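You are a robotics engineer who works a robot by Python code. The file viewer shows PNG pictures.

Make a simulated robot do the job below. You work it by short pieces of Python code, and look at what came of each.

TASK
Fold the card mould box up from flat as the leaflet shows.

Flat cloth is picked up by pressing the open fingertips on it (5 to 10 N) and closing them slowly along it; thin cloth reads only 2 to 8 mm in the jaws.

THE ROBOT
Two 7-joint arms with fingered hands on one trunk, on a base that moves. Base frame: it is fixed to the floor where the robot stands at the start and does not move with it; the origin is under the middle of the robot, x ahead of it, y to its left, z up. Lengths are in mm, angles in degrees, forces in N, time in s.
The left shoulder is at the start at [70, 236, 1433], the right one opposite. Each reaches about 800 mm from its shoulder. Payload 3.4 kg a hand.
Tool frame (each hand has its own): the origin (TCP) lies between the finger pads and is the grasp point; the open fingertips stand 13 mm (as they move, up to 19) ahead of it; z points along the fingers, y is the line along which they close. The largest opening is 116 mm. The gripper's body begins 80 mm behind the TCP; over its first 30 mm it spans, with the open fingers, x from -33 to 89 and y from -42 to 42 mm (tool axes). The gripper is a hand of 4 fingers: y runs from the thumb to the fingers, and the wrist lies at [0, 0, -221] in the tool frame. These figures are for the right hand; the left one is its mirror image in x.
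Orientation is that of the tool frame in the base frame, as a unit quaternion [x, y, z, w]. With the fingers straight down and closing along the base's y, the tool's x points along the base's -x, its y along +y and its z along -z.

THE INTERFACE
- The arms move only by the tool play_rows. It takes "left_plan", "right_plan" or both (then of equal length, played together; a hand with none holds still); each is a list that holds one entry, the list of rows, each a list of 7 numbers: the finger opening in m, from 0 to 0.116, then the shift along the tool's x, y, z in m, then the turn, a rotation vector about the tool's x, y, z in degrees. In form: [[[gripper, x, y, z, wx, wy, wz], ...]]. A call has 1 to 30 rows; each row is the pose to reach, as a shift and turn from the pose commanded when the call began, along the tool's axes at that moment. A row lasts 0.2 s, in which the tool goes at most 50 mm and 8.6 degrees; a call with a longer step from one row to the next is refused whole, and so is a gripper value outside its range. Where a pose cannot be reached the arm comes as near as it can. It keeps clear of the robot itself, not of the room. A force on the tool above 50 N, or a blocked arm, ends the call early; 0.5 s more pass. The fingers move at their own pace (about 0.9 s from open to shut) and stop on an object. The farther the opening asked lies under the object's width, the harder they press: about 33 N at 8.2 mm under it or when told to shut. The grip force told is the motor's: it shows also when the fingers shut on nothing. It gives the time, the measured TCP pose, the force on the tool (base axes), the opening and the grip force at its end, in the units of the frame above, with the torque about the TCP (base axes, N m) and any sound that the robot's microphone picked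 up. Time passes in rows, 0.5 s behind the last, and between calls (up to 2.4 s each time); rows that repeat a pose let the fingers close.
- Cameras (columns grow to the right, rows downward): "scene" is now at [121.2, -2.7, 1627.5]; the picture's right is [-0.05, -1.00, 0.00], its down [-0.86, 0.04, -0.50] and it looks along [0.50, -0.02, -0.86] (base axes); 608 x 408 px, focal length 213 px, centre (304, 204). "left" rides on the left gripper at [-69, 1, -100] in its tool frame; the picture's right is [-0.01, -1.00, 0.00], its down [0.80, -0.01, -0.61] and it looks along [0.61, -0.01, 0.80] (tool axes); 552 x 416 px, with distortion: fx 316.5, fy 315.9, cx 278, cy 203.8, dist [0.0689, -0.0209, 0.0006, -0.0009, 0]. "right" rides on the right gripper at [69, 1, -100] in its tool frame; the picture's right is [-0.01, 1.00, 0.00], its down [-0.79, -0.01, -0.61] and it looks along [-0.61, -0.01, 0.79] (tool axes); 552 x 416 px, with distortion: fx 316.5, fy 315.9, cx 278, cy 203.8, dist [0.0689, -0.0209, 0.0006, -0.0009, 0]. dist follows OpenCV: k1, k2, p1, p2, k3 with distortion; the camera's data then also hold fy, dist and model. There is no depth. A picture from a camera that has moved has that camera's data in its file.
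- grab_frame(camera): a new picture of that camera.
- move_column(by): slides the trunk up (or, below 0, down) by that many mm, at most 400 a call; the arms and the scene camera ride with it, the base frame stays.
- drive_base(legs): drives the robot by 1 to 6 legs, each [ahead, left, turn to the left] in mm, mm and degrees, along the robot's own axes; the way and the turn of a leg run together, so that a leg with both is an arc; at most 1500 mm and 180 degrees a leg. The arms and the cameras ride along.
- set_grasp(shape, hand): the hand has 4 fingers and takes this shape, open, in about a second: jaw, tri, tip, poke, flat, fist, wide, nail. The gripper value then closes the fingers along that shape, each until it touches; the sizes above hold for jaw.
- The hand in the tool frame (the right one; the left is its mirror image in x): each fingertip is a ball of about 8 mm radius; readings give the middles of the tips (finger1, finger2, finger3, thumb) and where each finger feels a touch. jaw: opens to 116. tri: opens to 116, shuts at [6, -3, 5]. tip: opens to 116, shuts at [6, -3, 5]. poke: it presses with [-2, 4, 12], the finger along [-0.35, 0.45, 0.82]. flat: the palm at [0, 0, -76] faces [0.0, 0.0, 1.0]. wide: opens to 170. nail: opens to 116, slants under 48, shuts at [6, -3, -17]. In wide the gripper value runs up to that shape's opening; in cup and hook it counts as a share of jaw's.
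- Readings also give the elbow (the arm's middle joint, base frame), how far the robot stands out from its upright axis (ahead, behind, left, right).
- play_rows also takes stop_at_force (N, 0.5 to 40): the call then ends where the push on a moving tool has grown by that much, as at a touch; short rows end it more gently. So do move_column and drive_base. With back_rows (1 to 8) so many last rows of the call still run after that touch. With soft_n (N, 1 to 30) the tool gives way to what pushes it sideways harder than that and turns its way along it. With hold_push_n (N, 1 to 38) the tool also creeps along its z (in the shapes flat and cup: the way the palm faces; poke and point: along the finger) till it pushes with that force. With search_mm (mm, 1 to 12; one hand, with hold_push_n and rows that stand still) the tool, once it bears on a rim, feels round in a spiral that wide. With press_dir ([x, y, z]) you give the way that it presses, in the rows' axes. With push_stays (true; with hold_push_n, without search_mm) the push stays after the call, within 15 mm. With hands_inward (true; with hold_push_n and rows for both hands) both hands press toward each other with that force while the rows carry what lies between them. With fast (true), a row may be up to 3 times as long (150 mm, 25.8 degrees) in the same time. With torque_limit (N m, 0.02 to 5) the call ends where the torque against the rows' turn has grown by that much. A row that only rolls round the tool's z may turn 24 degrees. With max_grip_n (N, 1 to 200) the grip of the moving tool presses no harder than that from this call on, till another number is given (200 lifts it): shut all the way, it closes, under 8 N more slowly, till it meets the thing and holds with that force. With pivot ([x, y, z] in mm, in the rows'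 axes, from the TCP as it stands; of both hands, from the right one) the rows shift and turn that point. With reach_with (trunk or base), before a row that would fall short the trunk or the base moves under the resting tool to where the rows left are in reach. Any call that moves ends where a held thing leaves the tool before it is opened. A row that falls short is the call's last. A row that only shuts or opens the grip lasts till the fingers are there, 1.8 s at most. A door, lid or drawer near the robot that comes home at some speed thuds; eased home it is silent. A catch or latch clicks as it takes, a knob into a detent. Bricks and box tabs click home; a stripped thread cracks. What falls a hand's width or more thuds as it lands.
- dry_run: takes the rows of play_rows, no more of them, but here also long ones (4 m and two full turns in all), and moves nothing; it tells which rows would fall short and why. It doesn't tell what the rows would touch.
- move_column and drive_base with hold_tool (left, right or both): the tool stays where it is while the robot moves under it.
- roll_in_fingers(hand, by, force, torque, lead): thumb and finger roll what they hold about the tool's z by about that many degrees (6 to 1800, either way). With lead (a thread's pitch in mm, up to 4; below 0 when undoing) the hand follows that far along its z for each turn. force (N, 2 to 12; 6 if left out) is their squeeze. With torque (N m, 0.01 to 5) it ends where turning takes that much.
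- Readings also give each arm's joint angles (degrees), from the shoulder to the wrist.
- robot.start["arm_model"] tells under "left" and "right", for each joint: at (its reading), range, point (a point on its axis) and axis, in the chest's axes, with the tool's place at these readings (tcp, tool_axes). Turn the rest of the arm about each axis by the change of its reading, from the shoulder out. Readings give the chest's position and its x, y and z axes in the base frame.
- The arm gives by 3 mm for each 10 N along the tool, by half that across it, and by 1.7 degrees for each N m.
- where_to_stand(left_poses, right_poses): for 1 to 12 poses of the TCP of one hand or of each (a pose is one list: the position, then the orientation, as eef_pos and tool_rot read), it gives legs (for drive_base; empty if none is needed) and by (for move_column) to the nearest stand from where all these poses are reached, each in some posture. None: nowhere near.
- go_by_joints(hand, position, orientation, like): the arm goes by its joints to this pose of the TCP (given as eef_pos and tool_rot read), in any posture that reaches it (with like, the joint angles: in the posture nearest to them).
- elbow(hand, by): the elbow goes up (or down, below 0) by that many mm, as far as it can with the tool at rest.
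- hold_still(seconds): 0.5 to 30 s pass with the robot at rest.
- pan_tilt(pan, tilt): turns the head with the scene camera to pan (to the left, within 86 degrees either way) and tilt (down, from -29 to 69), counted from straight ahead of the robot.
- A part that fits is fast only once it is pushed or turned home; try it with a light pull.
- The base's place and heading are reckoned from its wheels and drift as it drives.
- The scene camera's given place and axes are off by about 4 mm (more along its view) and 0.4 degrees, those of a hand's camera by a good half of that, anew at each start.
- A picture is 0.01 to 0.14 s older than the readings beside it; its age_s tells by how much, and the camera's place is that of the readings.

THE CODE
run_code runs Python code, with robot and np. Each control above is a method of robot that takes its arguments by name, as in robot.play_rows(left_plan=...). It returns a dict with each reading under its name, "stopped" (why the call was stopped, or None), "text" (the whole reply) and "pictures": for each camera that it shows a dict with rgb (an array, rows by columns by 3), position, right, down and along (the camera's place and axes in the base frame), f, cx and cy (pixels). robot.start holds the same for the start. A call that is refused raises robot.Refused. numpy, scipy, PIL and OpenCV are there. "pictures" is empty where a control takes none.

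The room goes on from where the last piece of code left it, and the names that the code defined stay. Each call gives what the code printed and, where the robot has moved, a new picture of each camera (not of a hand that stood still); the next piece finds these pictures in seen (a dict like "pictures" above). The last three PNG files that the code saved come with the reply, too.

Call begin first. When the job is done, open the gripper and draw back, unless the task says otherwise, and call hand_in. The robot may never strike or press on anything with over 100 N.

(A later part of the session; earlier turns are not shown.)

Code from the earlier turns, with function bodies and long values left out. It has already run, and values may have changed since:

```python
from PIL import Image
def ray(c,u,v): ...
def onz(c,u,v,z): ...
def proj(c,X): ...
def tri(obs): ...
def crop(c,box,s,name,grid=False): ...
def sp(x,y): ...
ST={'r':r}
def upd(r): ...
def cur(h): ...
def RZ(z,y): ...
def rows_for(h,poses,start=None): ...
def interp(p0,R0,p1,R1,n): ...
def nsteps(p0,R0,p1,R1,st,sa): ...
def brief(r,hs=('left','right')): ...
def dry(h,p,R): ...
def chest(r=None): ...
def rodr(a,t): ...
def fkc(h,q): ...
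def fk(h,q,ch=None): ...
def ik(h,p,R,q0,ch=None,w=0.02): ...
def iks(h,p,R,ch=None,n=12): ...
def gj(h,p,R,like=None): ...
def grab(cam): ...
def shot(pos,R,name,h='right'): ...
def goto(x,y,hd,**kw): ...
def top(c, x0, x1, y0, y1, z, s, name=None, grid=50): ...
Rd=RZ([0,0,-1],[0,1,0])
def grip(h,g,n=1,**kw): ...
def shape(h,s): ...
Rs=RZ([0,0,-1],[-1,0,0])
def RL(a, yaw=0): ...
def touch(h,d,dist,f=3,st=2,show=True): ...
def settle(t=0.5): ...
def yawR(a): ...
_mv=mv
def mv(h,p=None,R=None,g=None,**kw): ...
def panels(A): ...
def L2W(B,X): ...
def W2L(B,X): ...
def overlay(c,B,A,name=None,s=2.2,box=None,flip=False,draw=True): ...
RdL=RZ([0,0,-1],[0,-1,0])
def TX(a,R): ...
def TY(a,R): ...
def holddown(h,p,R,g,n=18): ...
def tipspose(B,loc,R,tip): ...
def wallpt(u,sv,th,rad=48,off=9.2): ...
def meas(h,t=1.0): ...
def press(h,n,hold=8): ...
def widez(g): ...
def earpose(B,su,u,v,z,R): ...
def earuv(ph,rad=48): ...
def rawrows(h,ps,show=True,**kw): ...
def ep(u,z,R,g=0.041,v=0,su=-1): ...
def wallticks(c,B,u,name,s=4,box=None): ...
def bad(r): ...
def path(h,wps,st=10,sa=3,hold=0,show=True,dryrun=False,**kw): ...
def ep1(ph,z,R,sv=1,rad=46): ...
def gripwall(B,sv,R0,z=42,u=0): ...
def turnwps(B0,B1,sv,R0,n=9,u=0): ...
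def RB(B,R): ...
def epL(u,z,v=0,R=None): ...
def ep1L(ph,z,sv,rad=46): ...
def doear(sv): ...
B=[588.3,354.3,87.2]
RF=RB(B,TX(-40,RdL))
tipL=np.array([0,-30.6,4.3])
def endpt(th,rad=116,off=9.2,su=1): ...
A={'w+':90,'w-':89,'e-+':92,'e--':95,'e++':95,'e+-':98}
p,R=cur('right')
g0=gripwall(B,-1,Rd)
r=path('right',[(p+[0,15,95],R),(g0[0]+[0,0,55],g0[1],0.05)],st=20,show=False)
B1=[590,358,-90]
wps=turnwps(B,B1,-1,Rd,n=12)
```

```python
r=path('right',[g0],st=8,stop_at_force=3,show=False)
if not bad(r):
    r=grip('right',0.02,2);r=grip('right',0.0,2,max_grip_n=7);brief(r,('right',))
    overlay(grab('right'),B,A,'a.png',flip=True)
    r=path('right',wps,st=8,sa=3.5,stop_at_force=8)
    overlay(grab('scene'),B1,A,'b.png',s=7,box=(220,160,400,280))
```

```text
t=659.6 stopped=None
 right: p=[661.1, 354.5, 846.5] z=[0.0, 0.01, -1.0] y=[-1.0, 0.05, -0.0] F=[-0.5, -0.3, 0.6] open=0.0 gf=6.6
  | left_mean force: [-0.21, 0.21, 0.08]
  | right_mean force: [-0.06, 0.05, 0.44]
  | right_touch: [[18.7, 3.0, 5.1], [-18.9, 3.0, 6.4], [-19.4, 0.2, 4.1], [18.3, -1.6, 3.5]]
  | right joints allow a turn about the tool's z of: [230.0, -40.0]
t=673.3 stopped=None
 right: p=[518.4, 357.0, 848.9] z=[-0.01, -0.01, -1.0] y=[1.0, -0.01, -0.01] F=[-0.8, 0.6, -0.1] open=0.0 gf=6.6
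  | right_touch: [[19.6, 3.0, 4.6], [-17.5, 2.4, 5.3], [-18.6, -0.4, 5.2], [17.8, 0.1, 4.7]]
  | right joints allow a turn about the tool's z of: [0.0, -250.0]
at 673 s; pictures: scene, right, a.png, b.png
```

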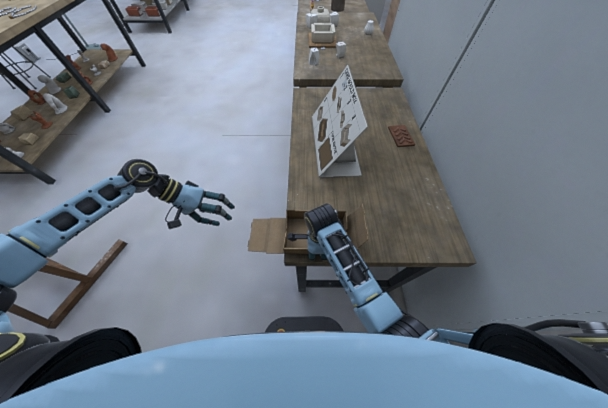

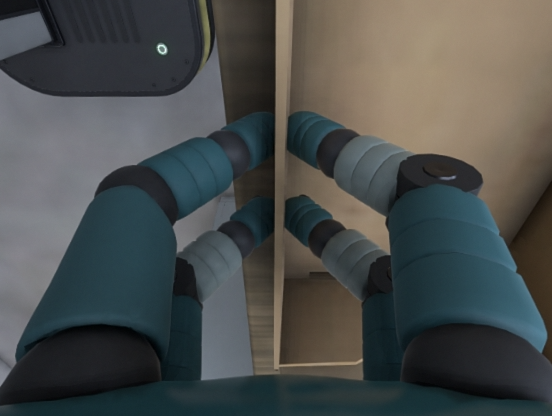

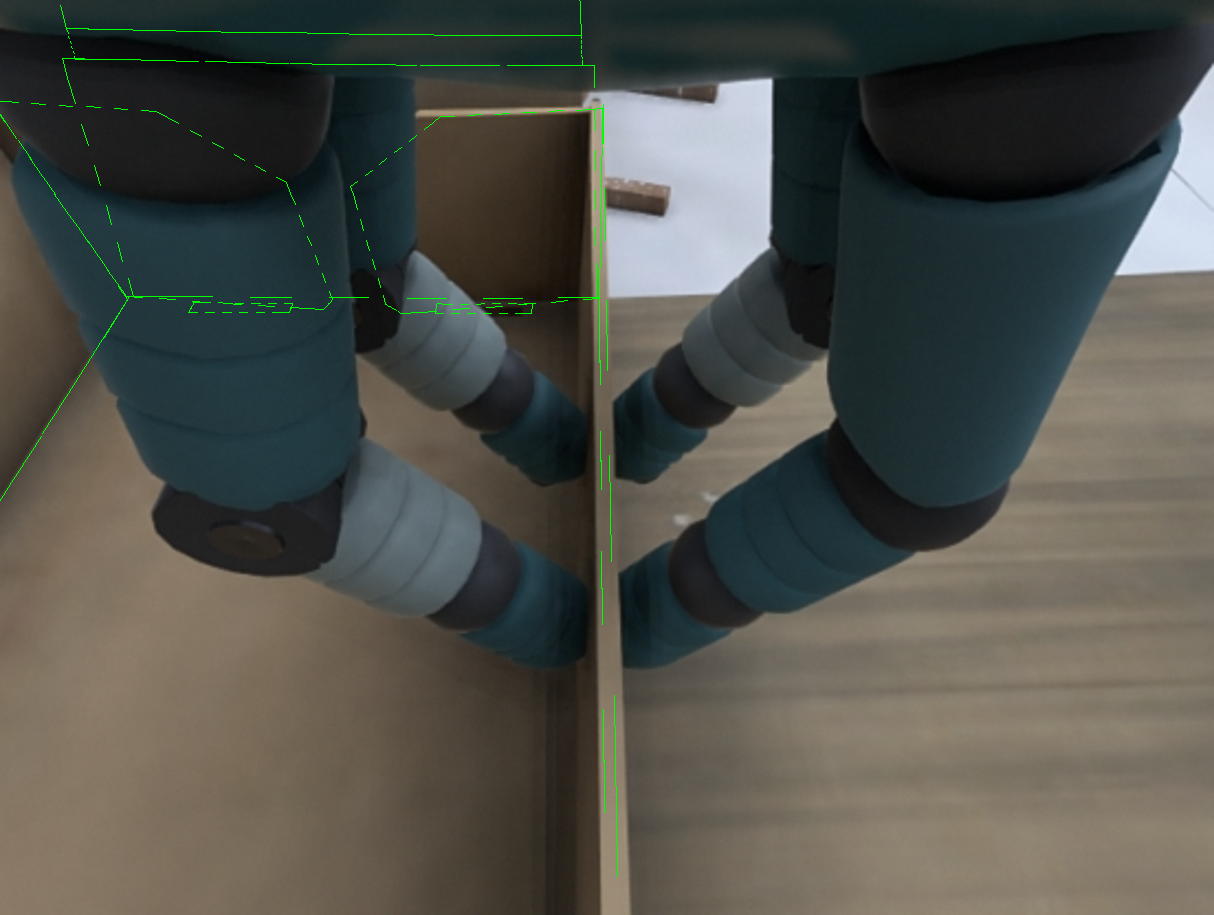

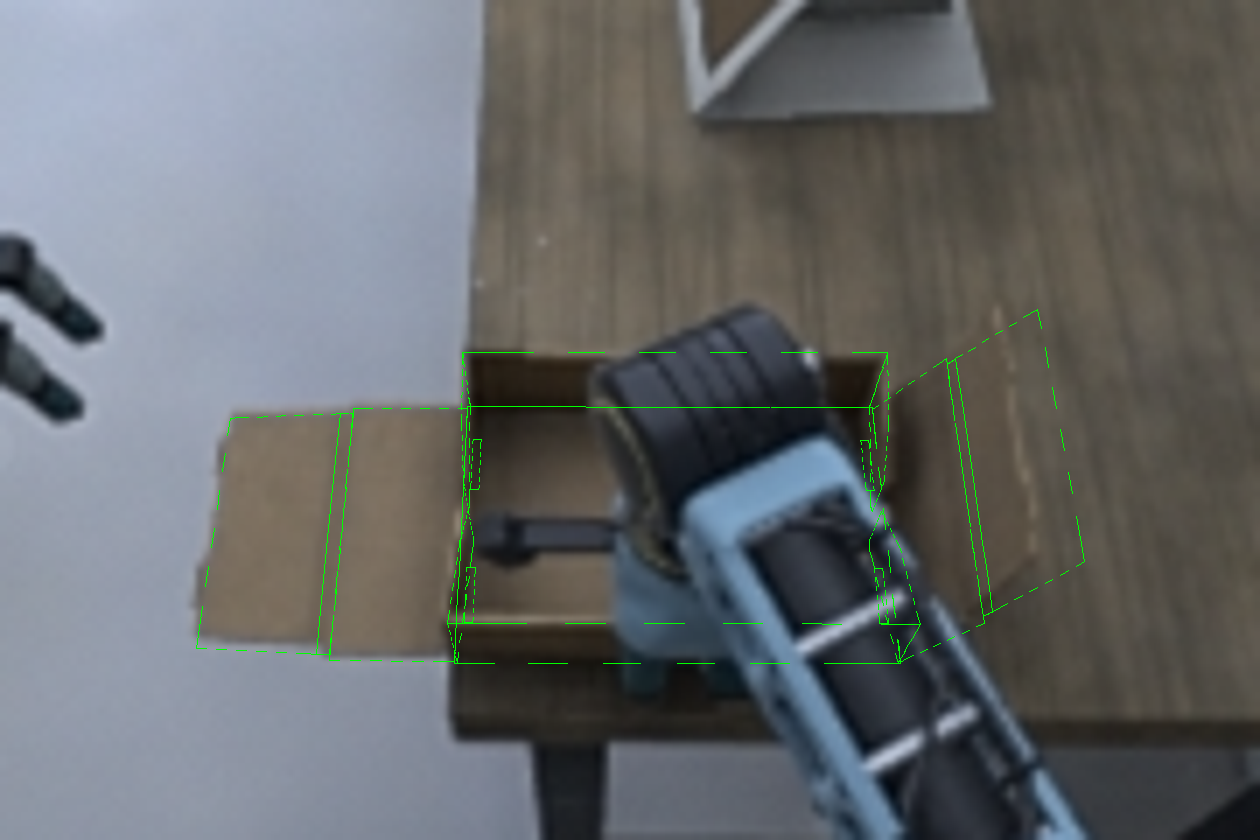

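```python
r=grip('right',0.05,2,max_grip_n=200);p,R=cur('right')
r=path('right',[(p+[0,0,70],R),([560,335,950],yawR(90)*R),([590,320,950],Rs,0.116)],st=15,sa=6,show=False);brief(r,('right',))
r=path('left',[([590,540,930],TX(-22,Rs),0.116)],st=20,sa=6,show=False);settle()
cL=grab('left');cR=grab('right')
top(cL,450,720,80,660,802.7,2.2,'a.png');top(cR,450,720,80,660,802.7,2.2,'b.png')
```

```text
t=683.8 stopped=None
 right: p=[590.4, 321.2, 950.7] z=[0.0, 0.0, -1.0] y=[-1.0, 0.0, 0.0] F=[0.4, 0.4, 0.8] open=116.0 gf=0.1
  | right joints allow a turn about the tool's z of: [190.0, -50.0]
at 689 s; pictures: scene, right, left, a.png, b.png
```

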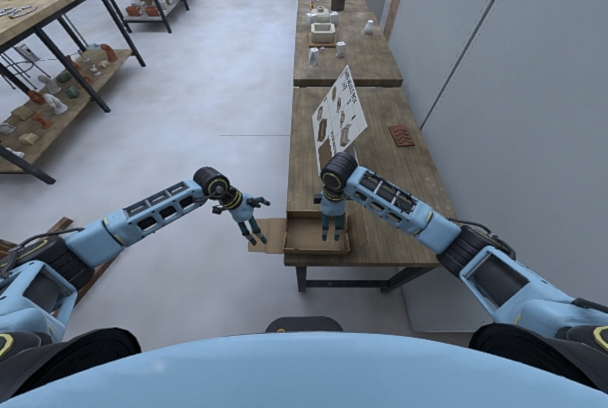

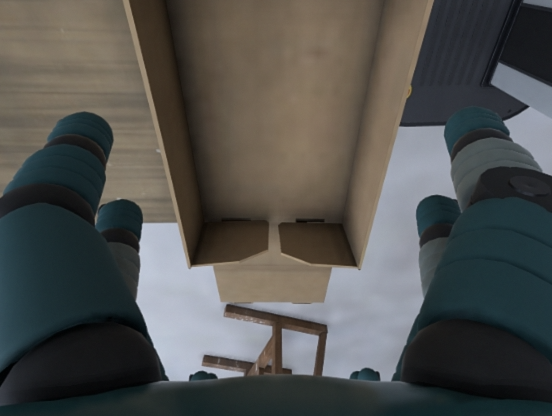

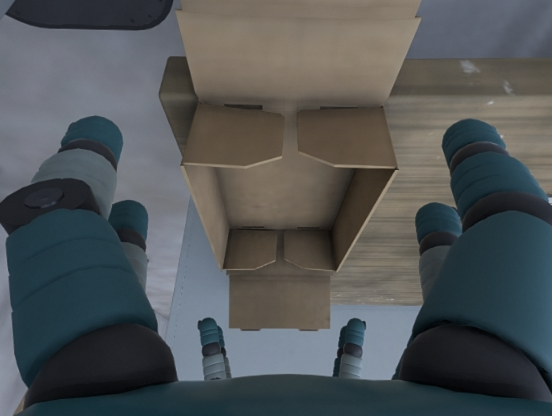

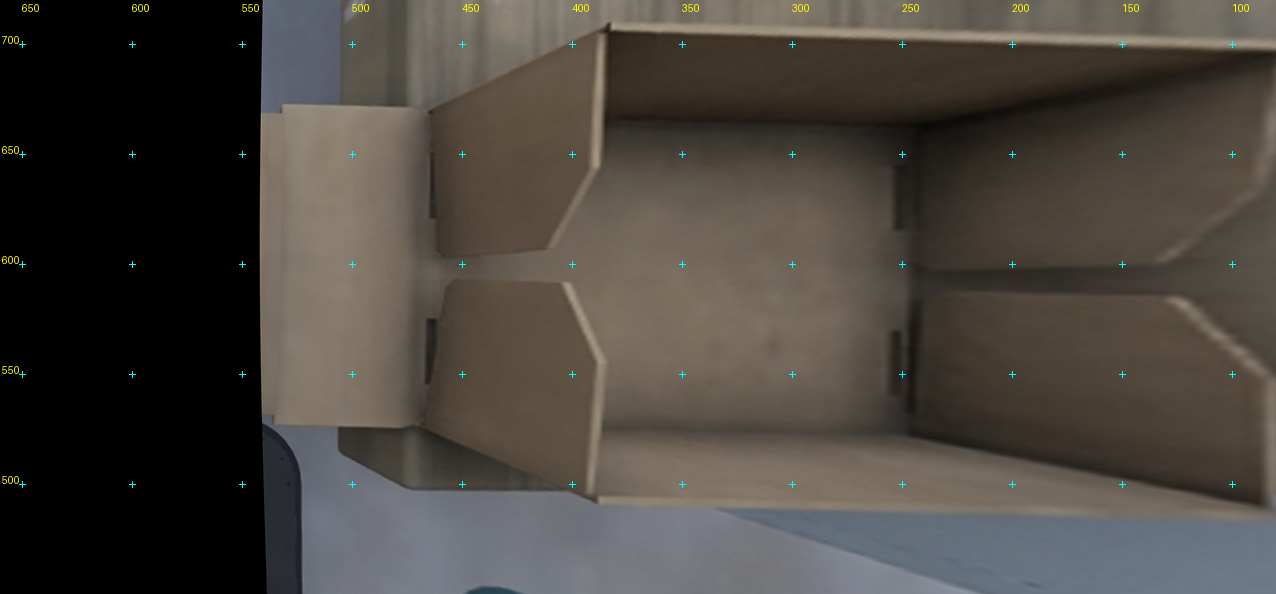

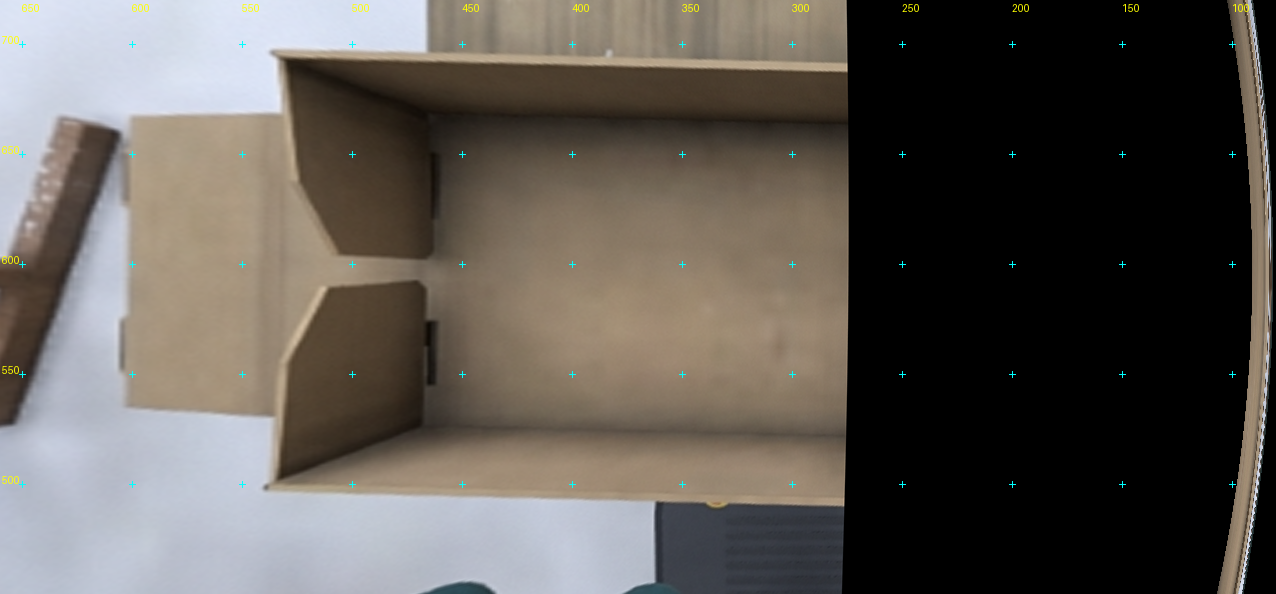

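```python
B=[595,357,88.5]
A={'w+':90,'w-':90,'e-+':95,'e--':93,'e++':95,'e+-':92,'n-':65,'s-':6,'i-':5}
RH=RB(B,Rs);ph=L2W(B,[-40,0,13.5])
r=mv('right',[ph[0],ph[1],930],RH,g=0.03,show=False)
r=holddown('right',ph,RH,0.03,14)
RF=RB(B,TX(-40,RdL))
wps=[tipspose(B,[275,0,70],RF,tipL)+(0.045,),tipspose(B,[270,0,-26],RF,tipL),tipspose(B,[229,0,-26],RF,tipL)]
r=path('left',wps[:1],st=15,sa=5,show=False)
if not bad(r): r=path('left',wps[1:2],st=10,stop_at_force=3,show=False)
if not bad(r): r=path('left',wps[2:3],st=5,stop_at_force=3)
overlay(grab('left'),B,A,'a.png',flip=True)
```

```text
t=699.1 stopped=None
 right: p=[594.5, 317.1, 818.3] z=[0.0, 0.0, -1.0] y=[-1.0, 0.02, -0.0] F=[-1.8, -3.0, 13.6] open=28.4 gf=0.1
  | left_mean force: [-0.04, 0.2, -0.06]
  | right_mean force: [-0.71, -3.05, 13.11]
  | right_still pressing with: 14
  | right_touch: [[19.2, 25.8, 14.3], [-18.3, 25.4, 14.3], [-17.0, -24.6, 14.3], [17.5, -25.7, 14.6]]
  | right joints allow a turn about the tool's z of: [210.0, -50.0]
t=712.9 stopped=None
 left: p=[600.5, 564.5, 798.2] z=[-0.02, -0.64, -0.76] y=[-0.02, -0.76, 0.64] F=[-0.3, 1.0, 1.0] open=43.9 gf=0.0
  | right_still pressing with: 14
  | right_touch: [[19.1, 24.1, 14.1], [-18.7, 25.3, 13.5], [-18.1, -25.8, 13.2], [18.6, -23.9, 14.3]]
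  | left joints allow a turn about the tool's z of: [250.0, -90.0]
at 713 s; pictures: scene, right, left, a.png
```

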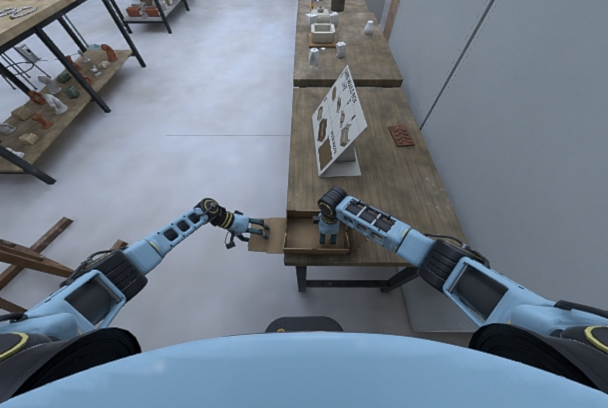

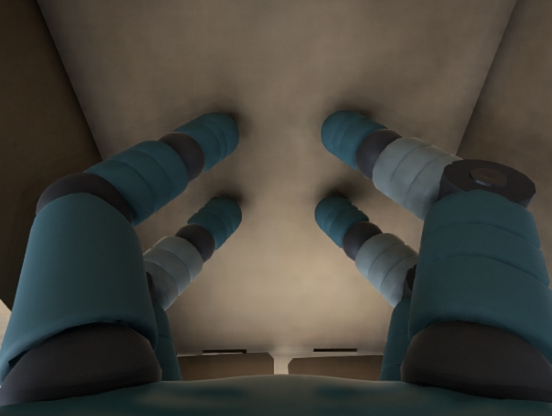

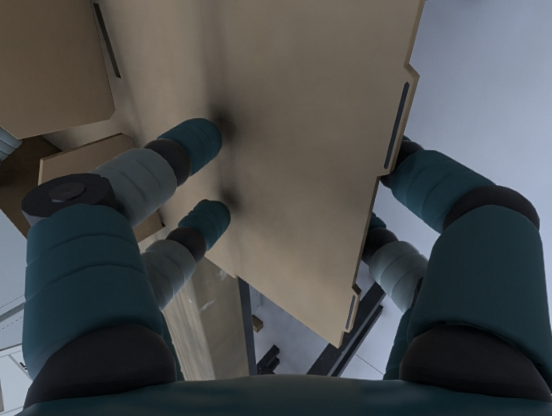

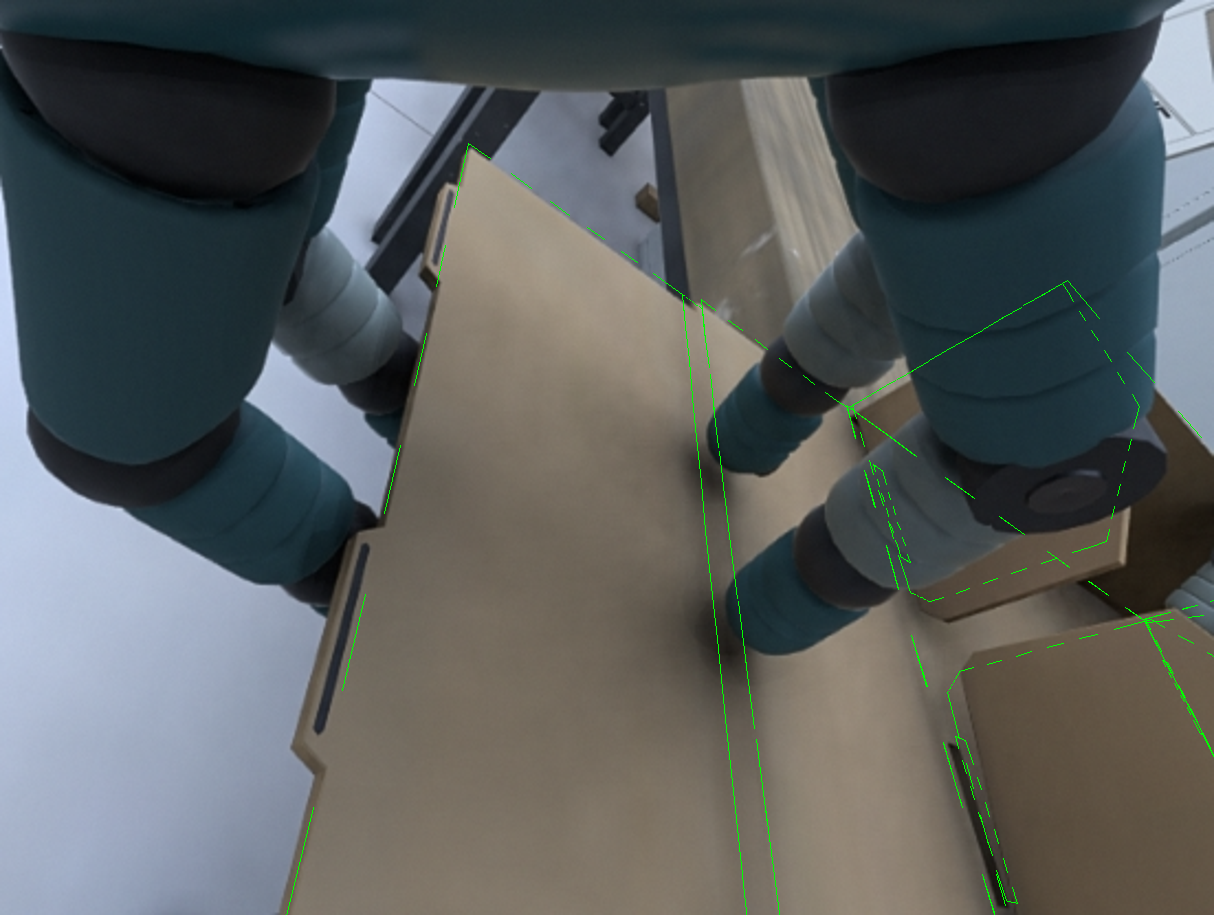

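```python
for ths in ((-5,0,10,20,30,40,50,60),(70,80,90,97),(104,)):
    r=path('left',[tipspose(B,endpt(t),RF,tipL) for t in ths],st=5,show=False,stop_at_force=6);print(ths,r['stopped'],meas('left'))
    if bad(r):break
if not bad(r):
    r=path('left',[tipspose(B,endpt(t),RF,tipL) for t in (95,85,75,65,55)]+[tipspose(B,[240,0,110],RF,tipL)],st=7,show=False)
def rollpts(ps,rho=42):
    p=np.radians(ps);p1=np.radians(min(90,0.55*ps))
    C2=np.array([112,64])+6.3*np.array([-np.sin(p1),np.cos(p1)])
    return C2+rho*np.array([-np.sin(p),np.cos(p)])+9.1*np.array([np.cos(p),np.sin(p)])
def pairpose(B,Pi,Po,side,h='left'):
    # side=+1: end at +u with the left hand ; side=-1: end at -u with the right hand
    d=np.array(Pi,float)-Po;L=np.linalg.norm(d);al=np.degrees(np.arctan2(d[1],-d[0]))
    R=RB(B,TX(-al,RdL)) if side>0 else RB(B,TX(al,Rd))
    m=(np.array(Pi,float)+Po)/2
    return (L2W(B,[side*m[0],0,m[1]])-R.apply([0,0,4.5]),R,max(0,(L-16)/1000))
def rollpose(B,ps,side=1,uo=121.2):
    Pi=rollpts(ps)
    if ps<=48: Po=Pi+75*np.array([np.cos(np.radians(60)),-np.sin(np.radians(60))])
    else: Po=np.array([uo,np.interp(ps,[48,90,135,160,180],[39,36,30,26,22])])
    return pairpose(B,Pi,Po,side)
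for ps in (0,20,45,60,75,90,105,120,135,150,165,180):
    p,R,g=rollpose(B,ps);print(ps,rollpts(ps),W2L(B,p),round(np.degrees(np.arccos(-R.as_matrix()[2,2])),1),round(g*1000,1))
Pi0=np.array([180,100.]);pre=pairpose(B,Pi0,Pi0+75*np.array([.5,-.866]),1)
path('left',[pre]+[rollpose(B,ps) for ps in (0,45,90,135,180)],dryrun=True)
```

```text
(-5, 0, 10, 20, 30, 40, 50, 60) None (array([-0.2,  0.9, -0.3]), [None, None, None, [-18.0, -23.9, 6.7]])
(70, 80, 90, 97) None (array([0.2, 1.4, 0.8]), [None, None, [18.3, -27.1, 10.9], [-17.8, -27.0, 11.7]])
(104,) None (array([-0.2,  1.9, -0.1]), [None, None, [18.9, -28.9, 12.1], [-20.4, -30.5, 13.5]])
0 [121.1 112.3] [143.7   0.   82.1] 60.0 59.0
20 [105.  112.8] [127.6  -0.   82.5] 60.0 59.0
45 [ 86.1 105.9] [108.7   0.   75.6] 60.0 59.0
60 [76.7 98.2] [102.6   0.   70.8] 53.5 58.7
75 [69.6 88.4] [98.6 -0.  65.9] 44.9 56.8
90 [65.2 77.2] [95.9 -0.  60.2] 36.3 53.5
105 [63.7 65.3] [94.6  0.  53.6] 28.6 49.4
120 [65.3 53.4] [94.9 -0.  46.9] 21.0 43.9
135 [69.8 42.4] [96.6  0.  40.6] 13.6 36.9
150 [76.9 33. ] [99.6 -0.  34.8] 6.9 28.7
165 [86.  25.8] [103.7  -0.   29.9] 1.3 19.2
code64:23: RuntimeWarning: invalid value encountered in arccos
  p,R,g=rollpose(B,ps);print(ps,rollpts(ps),W2L(B,p),round(np.degrees(np.arccos(-R.as_matrix()[2,2])),1),round(g*1000,1))
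180 [96.6 22. ] [108.9   0.   26.5] nan 8.6
every row is in reach
at 737 s; pictures: scene, left
```

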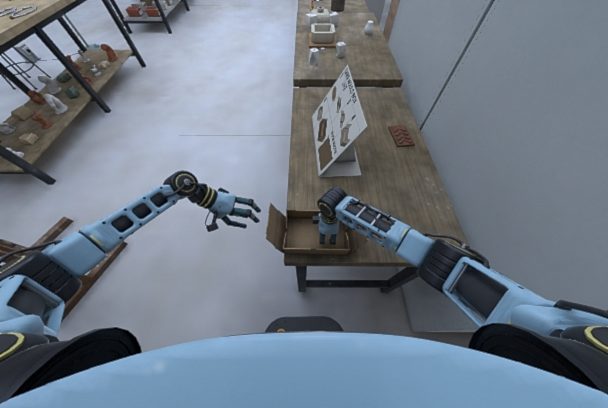

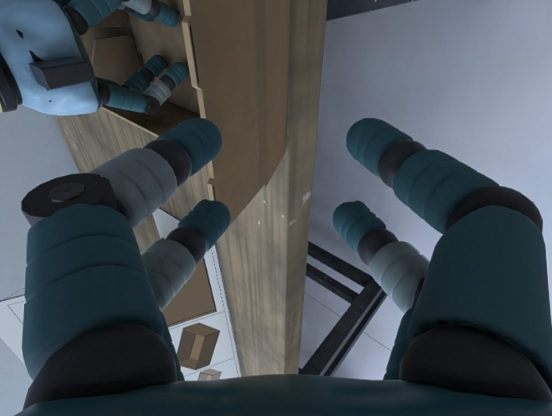

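```python
r=path('left',[pre],st=12,sa=4,show=False);settle();print(ST['r']['left_fingertips'])
def rollto(B,pss,h='left',side=1,f=9,hold=2,**kw):
    r=path(h,[rollpose(B,ps,side,**kw) for ps in pss],st=3.5,sa=2,show=False,stop_at_force=f,hold=hold);m=meas(h)
    rr=ST['r'];p,R=cur(h);tips=W2L(B,p+R.apply(np.array(rr[h+'_fingertips'])))
    print(pss[-1],r['stopped'],'F',m[0],'open',rr[h+'_opening'],'gf',rr[h+'_grip_force'],'touch',[t is not None for t in (m[1] or [])],'tips(u,z)',tips[:,[0,2]].round(1).tolist())
    for x in (r,rr):
        for l in x['text'].split('\n'):
            if 'sound' in l or 'click' in l or 'hear' in l: print('   ',l)
    return r
for pss in ((0,),(15,30,45),(60,75)):
    r=rollto(B,pss)
    if bad(r):break
A.update({'n+':90,'s+':41,'i+':34})
overlay(grab('left'),B,A,'a.png',flip=True);overlay(grab('scene'),B,A,'b.png',s=7,box=(220,160,400,280))
```

```text
[[-19.0, 36.7, 5.4], [19.2, 36.8, 5.1], [19.3, -36.9, 5.0], [-17.7, -36.9, 5.2]]
0 None F [-0.1  0.7  0.3] open 58.6 gf 0.1 touch [True, False, False, False] tips(u,z) [[118.4, 113.4], [119.6, 112.6], [156.4, 48.4], [156.1, 48.4]]
45 None F [0.3 2.4 1.5] open 60.1 gf 0.2 touch [True, False, True, True] tips(u,z) [[83.9, 109.1], [83.5, 109.9], [121.0, 43.3], [120.8, 43.1]]
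75 None F [-0.8  0.8  3.3] open 56.3 gf 0.0 touch [True, True, True, True] tips(u,z) [[70.3, 85.4], [70.0, 86.2], [122.3, 34.6], [121.8, 34.9]]
at 755 s; pictures: scene, left, a.png, b.png
```

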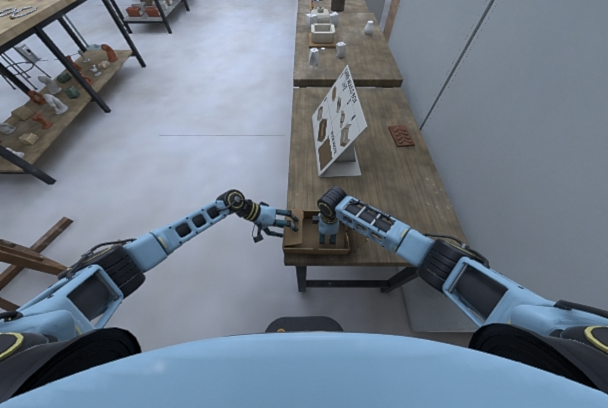

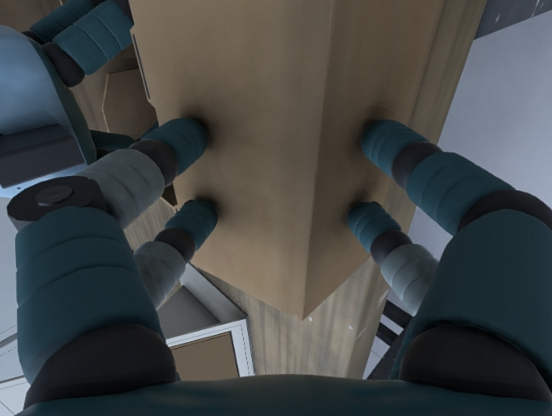

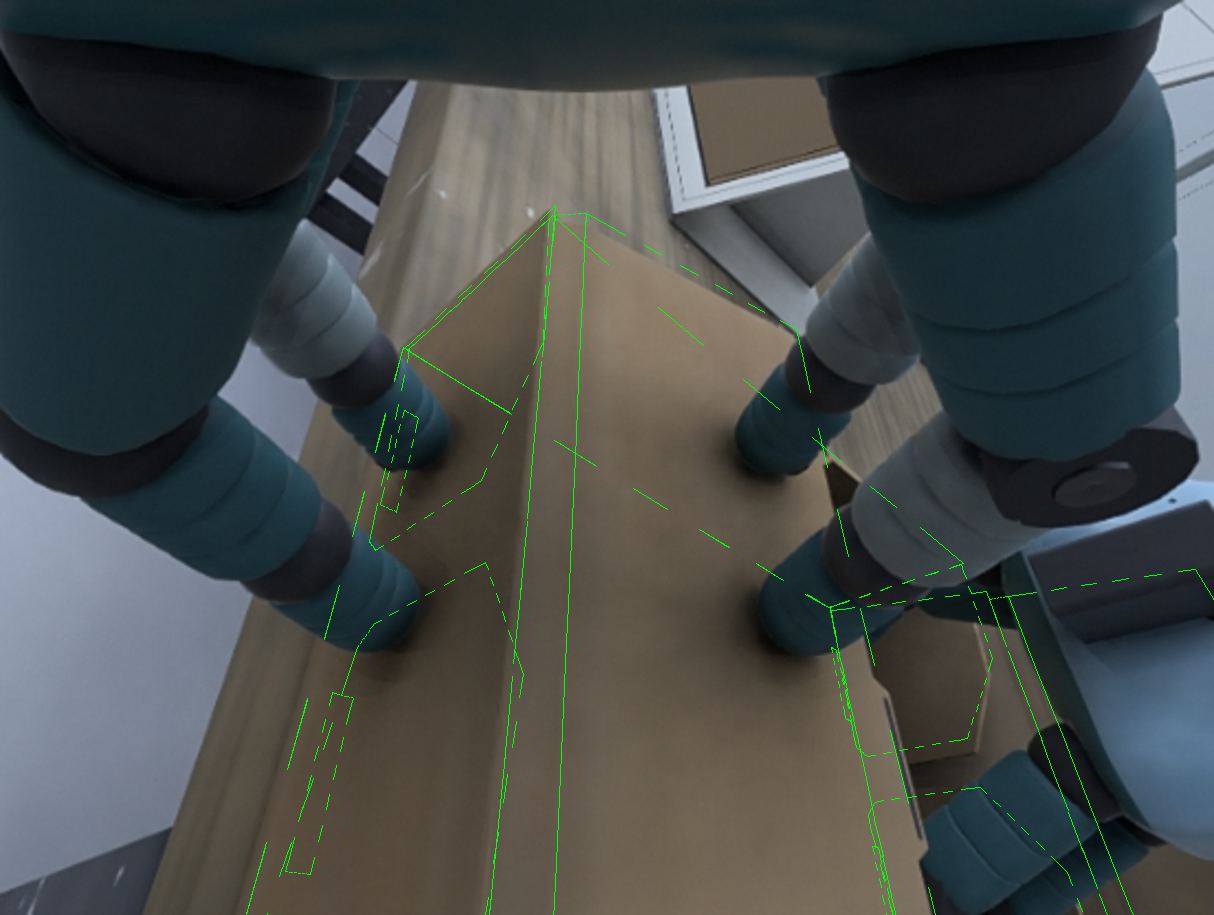

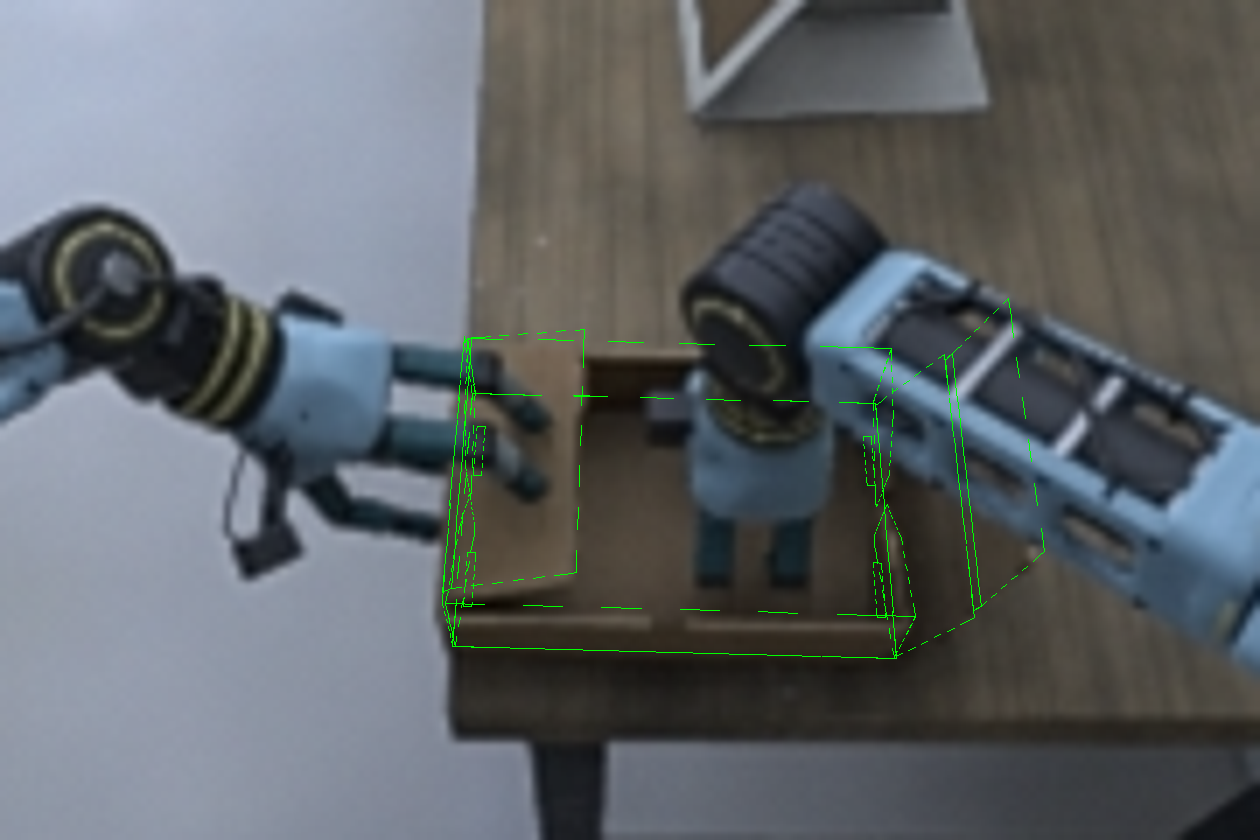

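```python
for pss in ((90,),(105,),(120,)):
    r=rollto(B,pss)
    if bad(r):break
A.update({'n+':90,'s+':85,'i+':35})
overlay(grab('left'),B,A,'a.png',flip=True);overlay(grab('scene'),B,A,'b.png',s=7,box=(220,160,400,280),draw=False)
```

```text
90 None F [-0.4  2.4  1.9] open 52.4 gf 0.7 touch [True, True, True, True] tips(u,z) [[66.7, 75.6], [67.6, 76.9], [121.7, 37.5], [122.2, 35.8]]
105 None F [0.5 3.2 3.1] open 49.2 gf 1.4 touch [True, True, True, True] tips(u,z) [[63.9, 65.1], [64.3, 64.3], [121.1, 33.8], [121.1, 34.3]]
120 None F [0.8 2.3 0.9] open 42.7 gf 1.0 touch [True, True, True, True] tips(u,z) [[70.8, 53.1], [68.8, 52.7], [123.5, 32.1], [123.9, 31.5]]
at 766 s; pictures: scene, right, left, a.png, b.png
```

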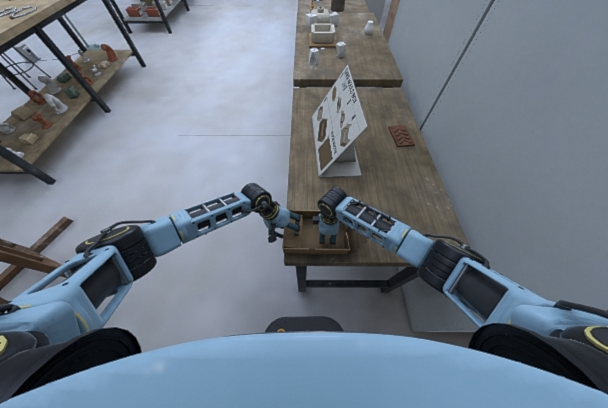

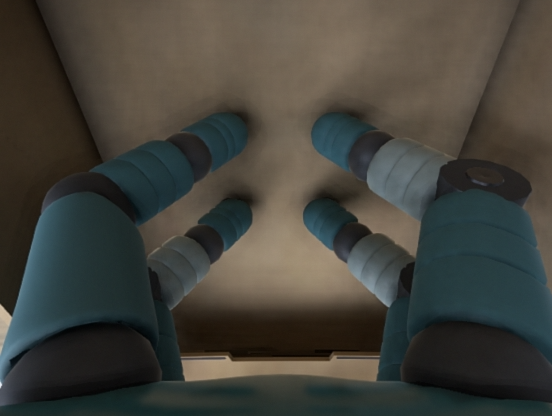

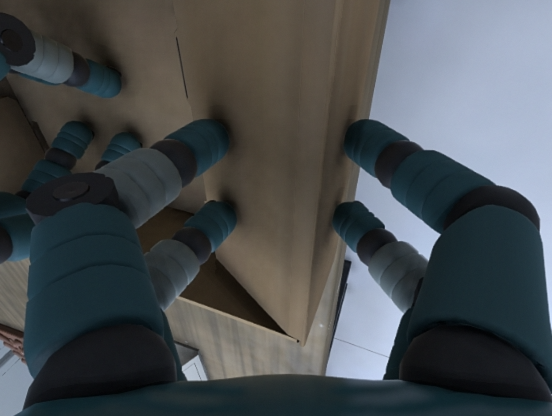

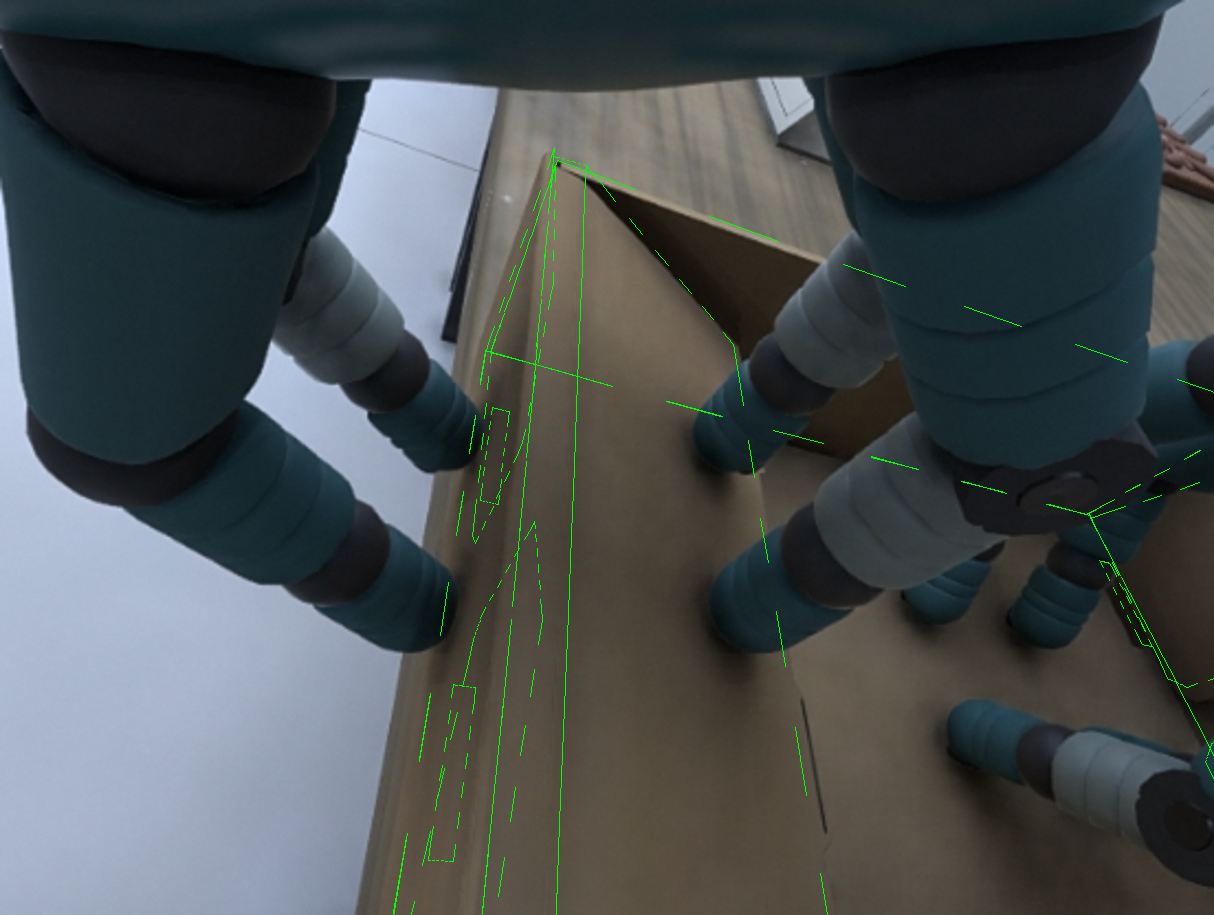

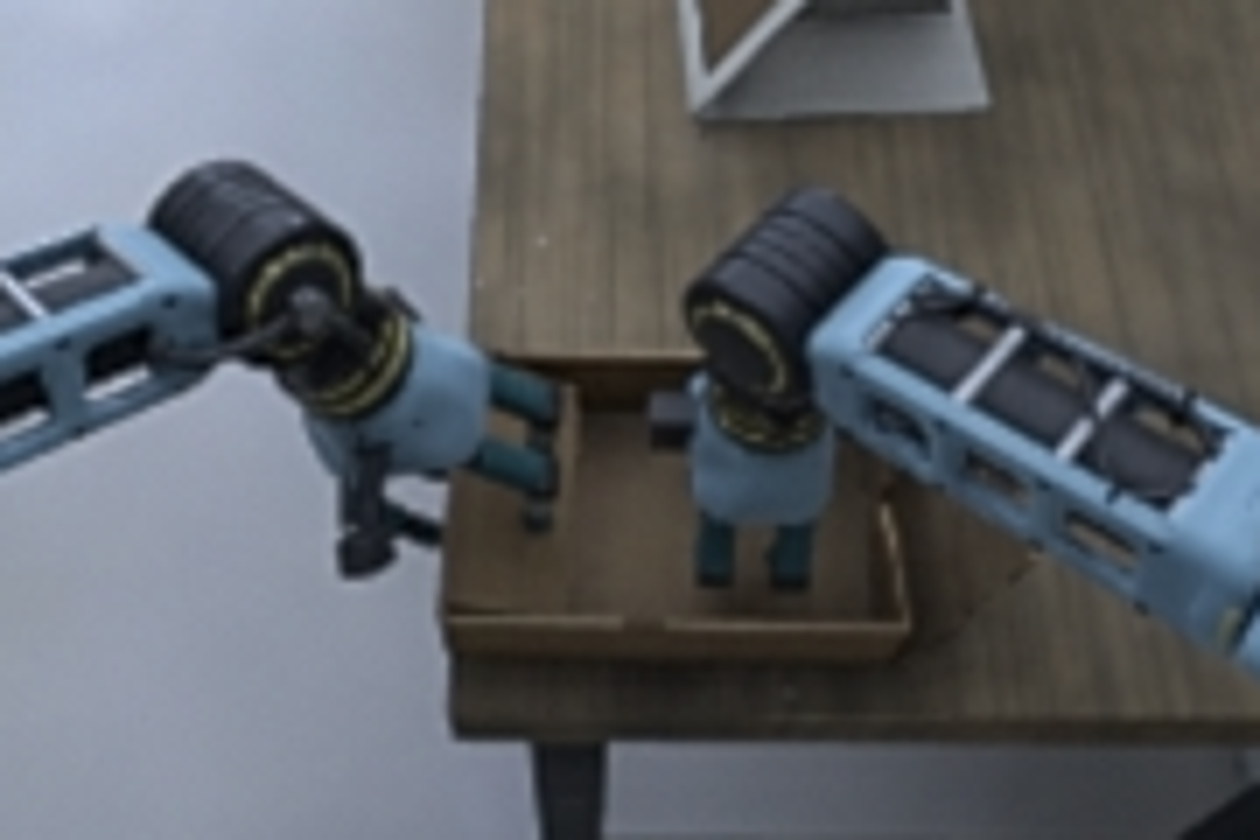

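```python
for pss in ((135,),(150,),(162,)):
    r=rollto(B,pss,hold=3)
    if bad(r):break
A.update({'n+':90,'s+':90,'i+':72})
overlay(grab('left'),B,A,'a.png',flip=True);crop(grab('right'),(150,290,410,400),5,'b.png');Image.open('b.png').rotate(180).save('b.png')
```

```text
135 None F [-1.4  4.5  3.6] open 38.1 gf 5.6 touch [True, True, True, True] tips(u,z) [[71.9, 41.7], [70.8, 42.4], [119.1, 30.2], [120.1, 30.6]]
150 None F [0.3 2.  1.8] open 28.6 gf 0.8 touch [True, True, True, True] tips(u,z) [[76.3, 33.5], [76.1, 32.7], [117.8, 27.5], [117.9, 27.2]]
162 None F [-0.6  2.8  0.8] open 20.9 gf 1.1 touch [False, False, True, True] tips(u,z) [[89.4, 28.9], [88.6, 29.1], [119.2, 26.9], [120.5, 27.4]]
at 776 s; pictures: scene, left, a.png, b.png
```

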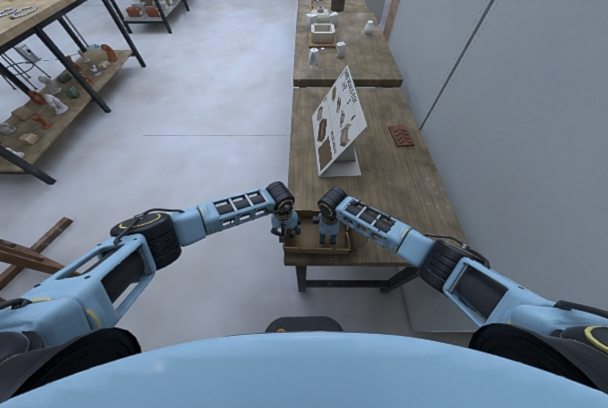

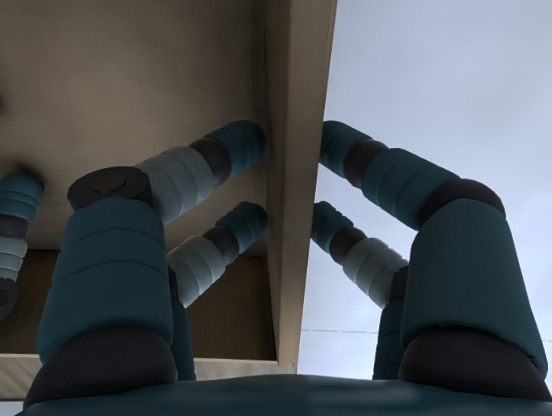

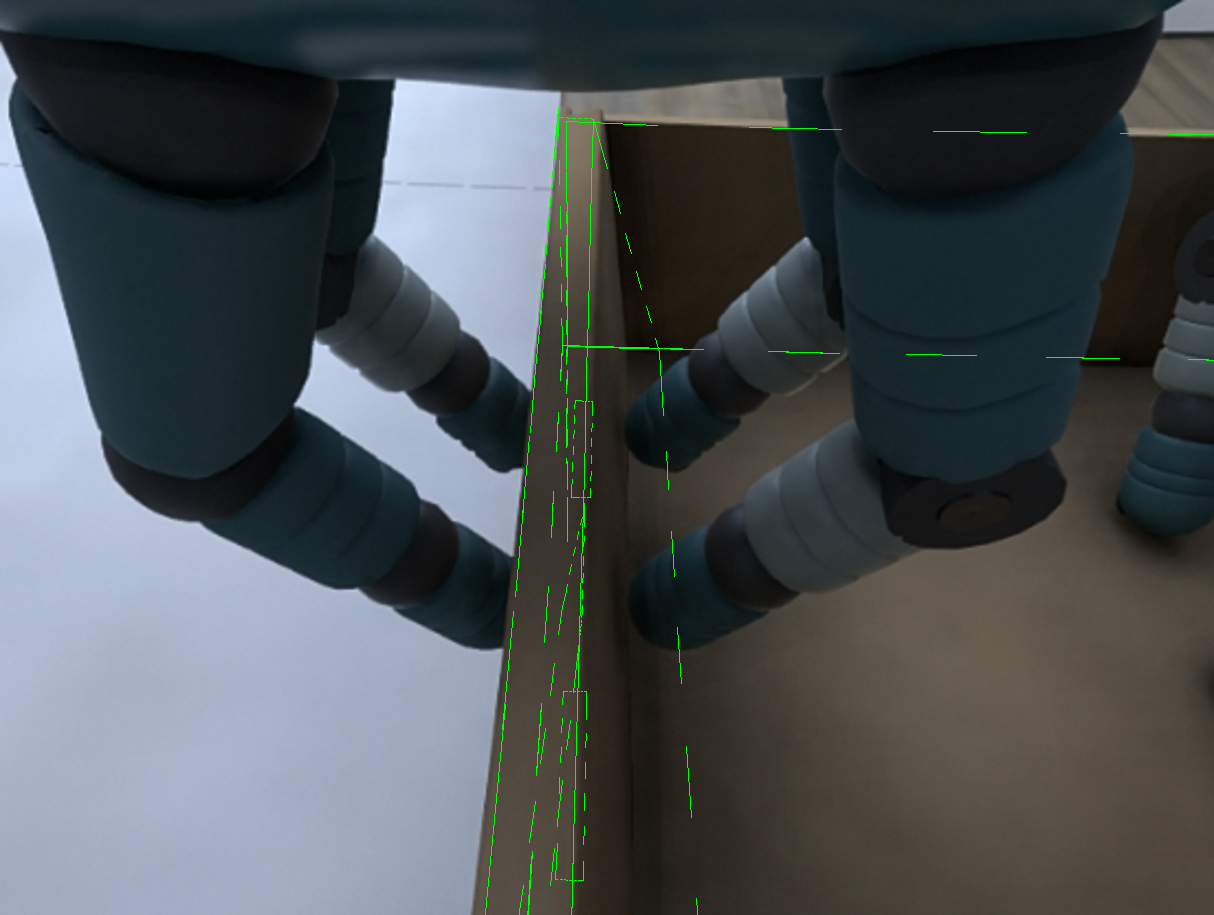

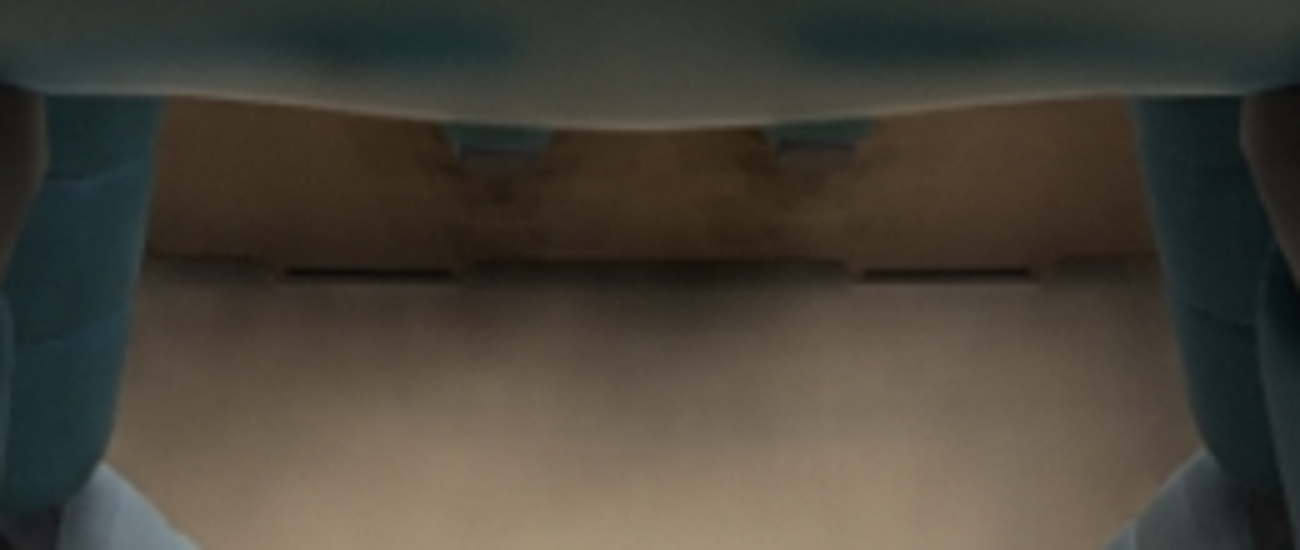

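```python
def sounds(r):
    for l in r['text'].split('\n'):
        k=l.lower()
        if any(w in k for w in ('sound','click','hear','thud','crack','micro')): print('   >>',l)
RV=RB(B,RdL)
r=path('left',[(L2W(B,[106.5,0,25]),RV,0.015)],st=2,sa=2,hold=3,stop_at_force=9);sounds(r)
r=grip('left',0.008,4,max_grip_n=20);brief(r,('left',));print(r['left_fingertips'])
crop(grab('right'),(150,290,410,400),5,'b.png');Image.open('b.png').rotate(180).save('b.png')
overlay(grab('left'),B,A,'a.png',flip=True,draw=False)
```

```text
t=779.1 stopped=stopped in row 7 (left hand): the held thing left the tool; the commanded pose is now the measured one
 left: p=[598.2, 465.1, 824.9] z=[-0.0, 0.0, -1.0] y=[-0.03, -1.0, 0.0] F=[0.1, 0.4, 0.8] open=14.5 gf=0.1
  | left_mean force: [0.27, -0.72, 2.48]
  | right_mean force: [-0.11, -1.66, 14.85]
  | right_still pressing with: 14
  | right_touch: [[18.2, 21.8, 13.2], [-17.6, 20.6, 12.8], [-18.3, -21.5, 12.8], [16.0, -20.6, 12.2]]
  | left joints allow a turn about the tool's z of: [320.0, -30.0]
  | heard: click, click
  | stopped in row 7 (left hand): the held thing left the tool; the commanded pose is now the measured one
   >> heard: click, click
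t=780.5 stopped=None
 left: p=[596.7, 464.8, 825.1] z=[-0.0, 0.0, -1.0] y=[-0.03, -1.0, 0.0] F=[-0.3, -1.1, -0.2] open=12.8 gf=18.1
  | left_mean force: [-0.19, -0.76, -0.18]
  | left_touch: [[-19.3, 3.8, 3.1], [19.2, 4.9, 2.8], [19.2, -5.3, 3.2], [-19.1, -4.7, 1.3]]
  | right_mean force: [-0.24, -1.51, 14.43]
  | right_still pressing with: 14
  | right_touch: [[18.8, 21.7, 12.2], [-17.7, 20.4, 12.7], [-17.9, -20.9, 13.9], [16.5, -21.1, 12.7]]
  | left joints allow a turn about the tool's z of: [320.0, -30.0]
[[-18.7, 8.5, 2.8], [20.0, 10.2, 2.0], [18.8, -9.9, 2.8], [-19.0, -9.6, 2.6]]
at 780 s; pictures: scene, left, b.png, a.png
```

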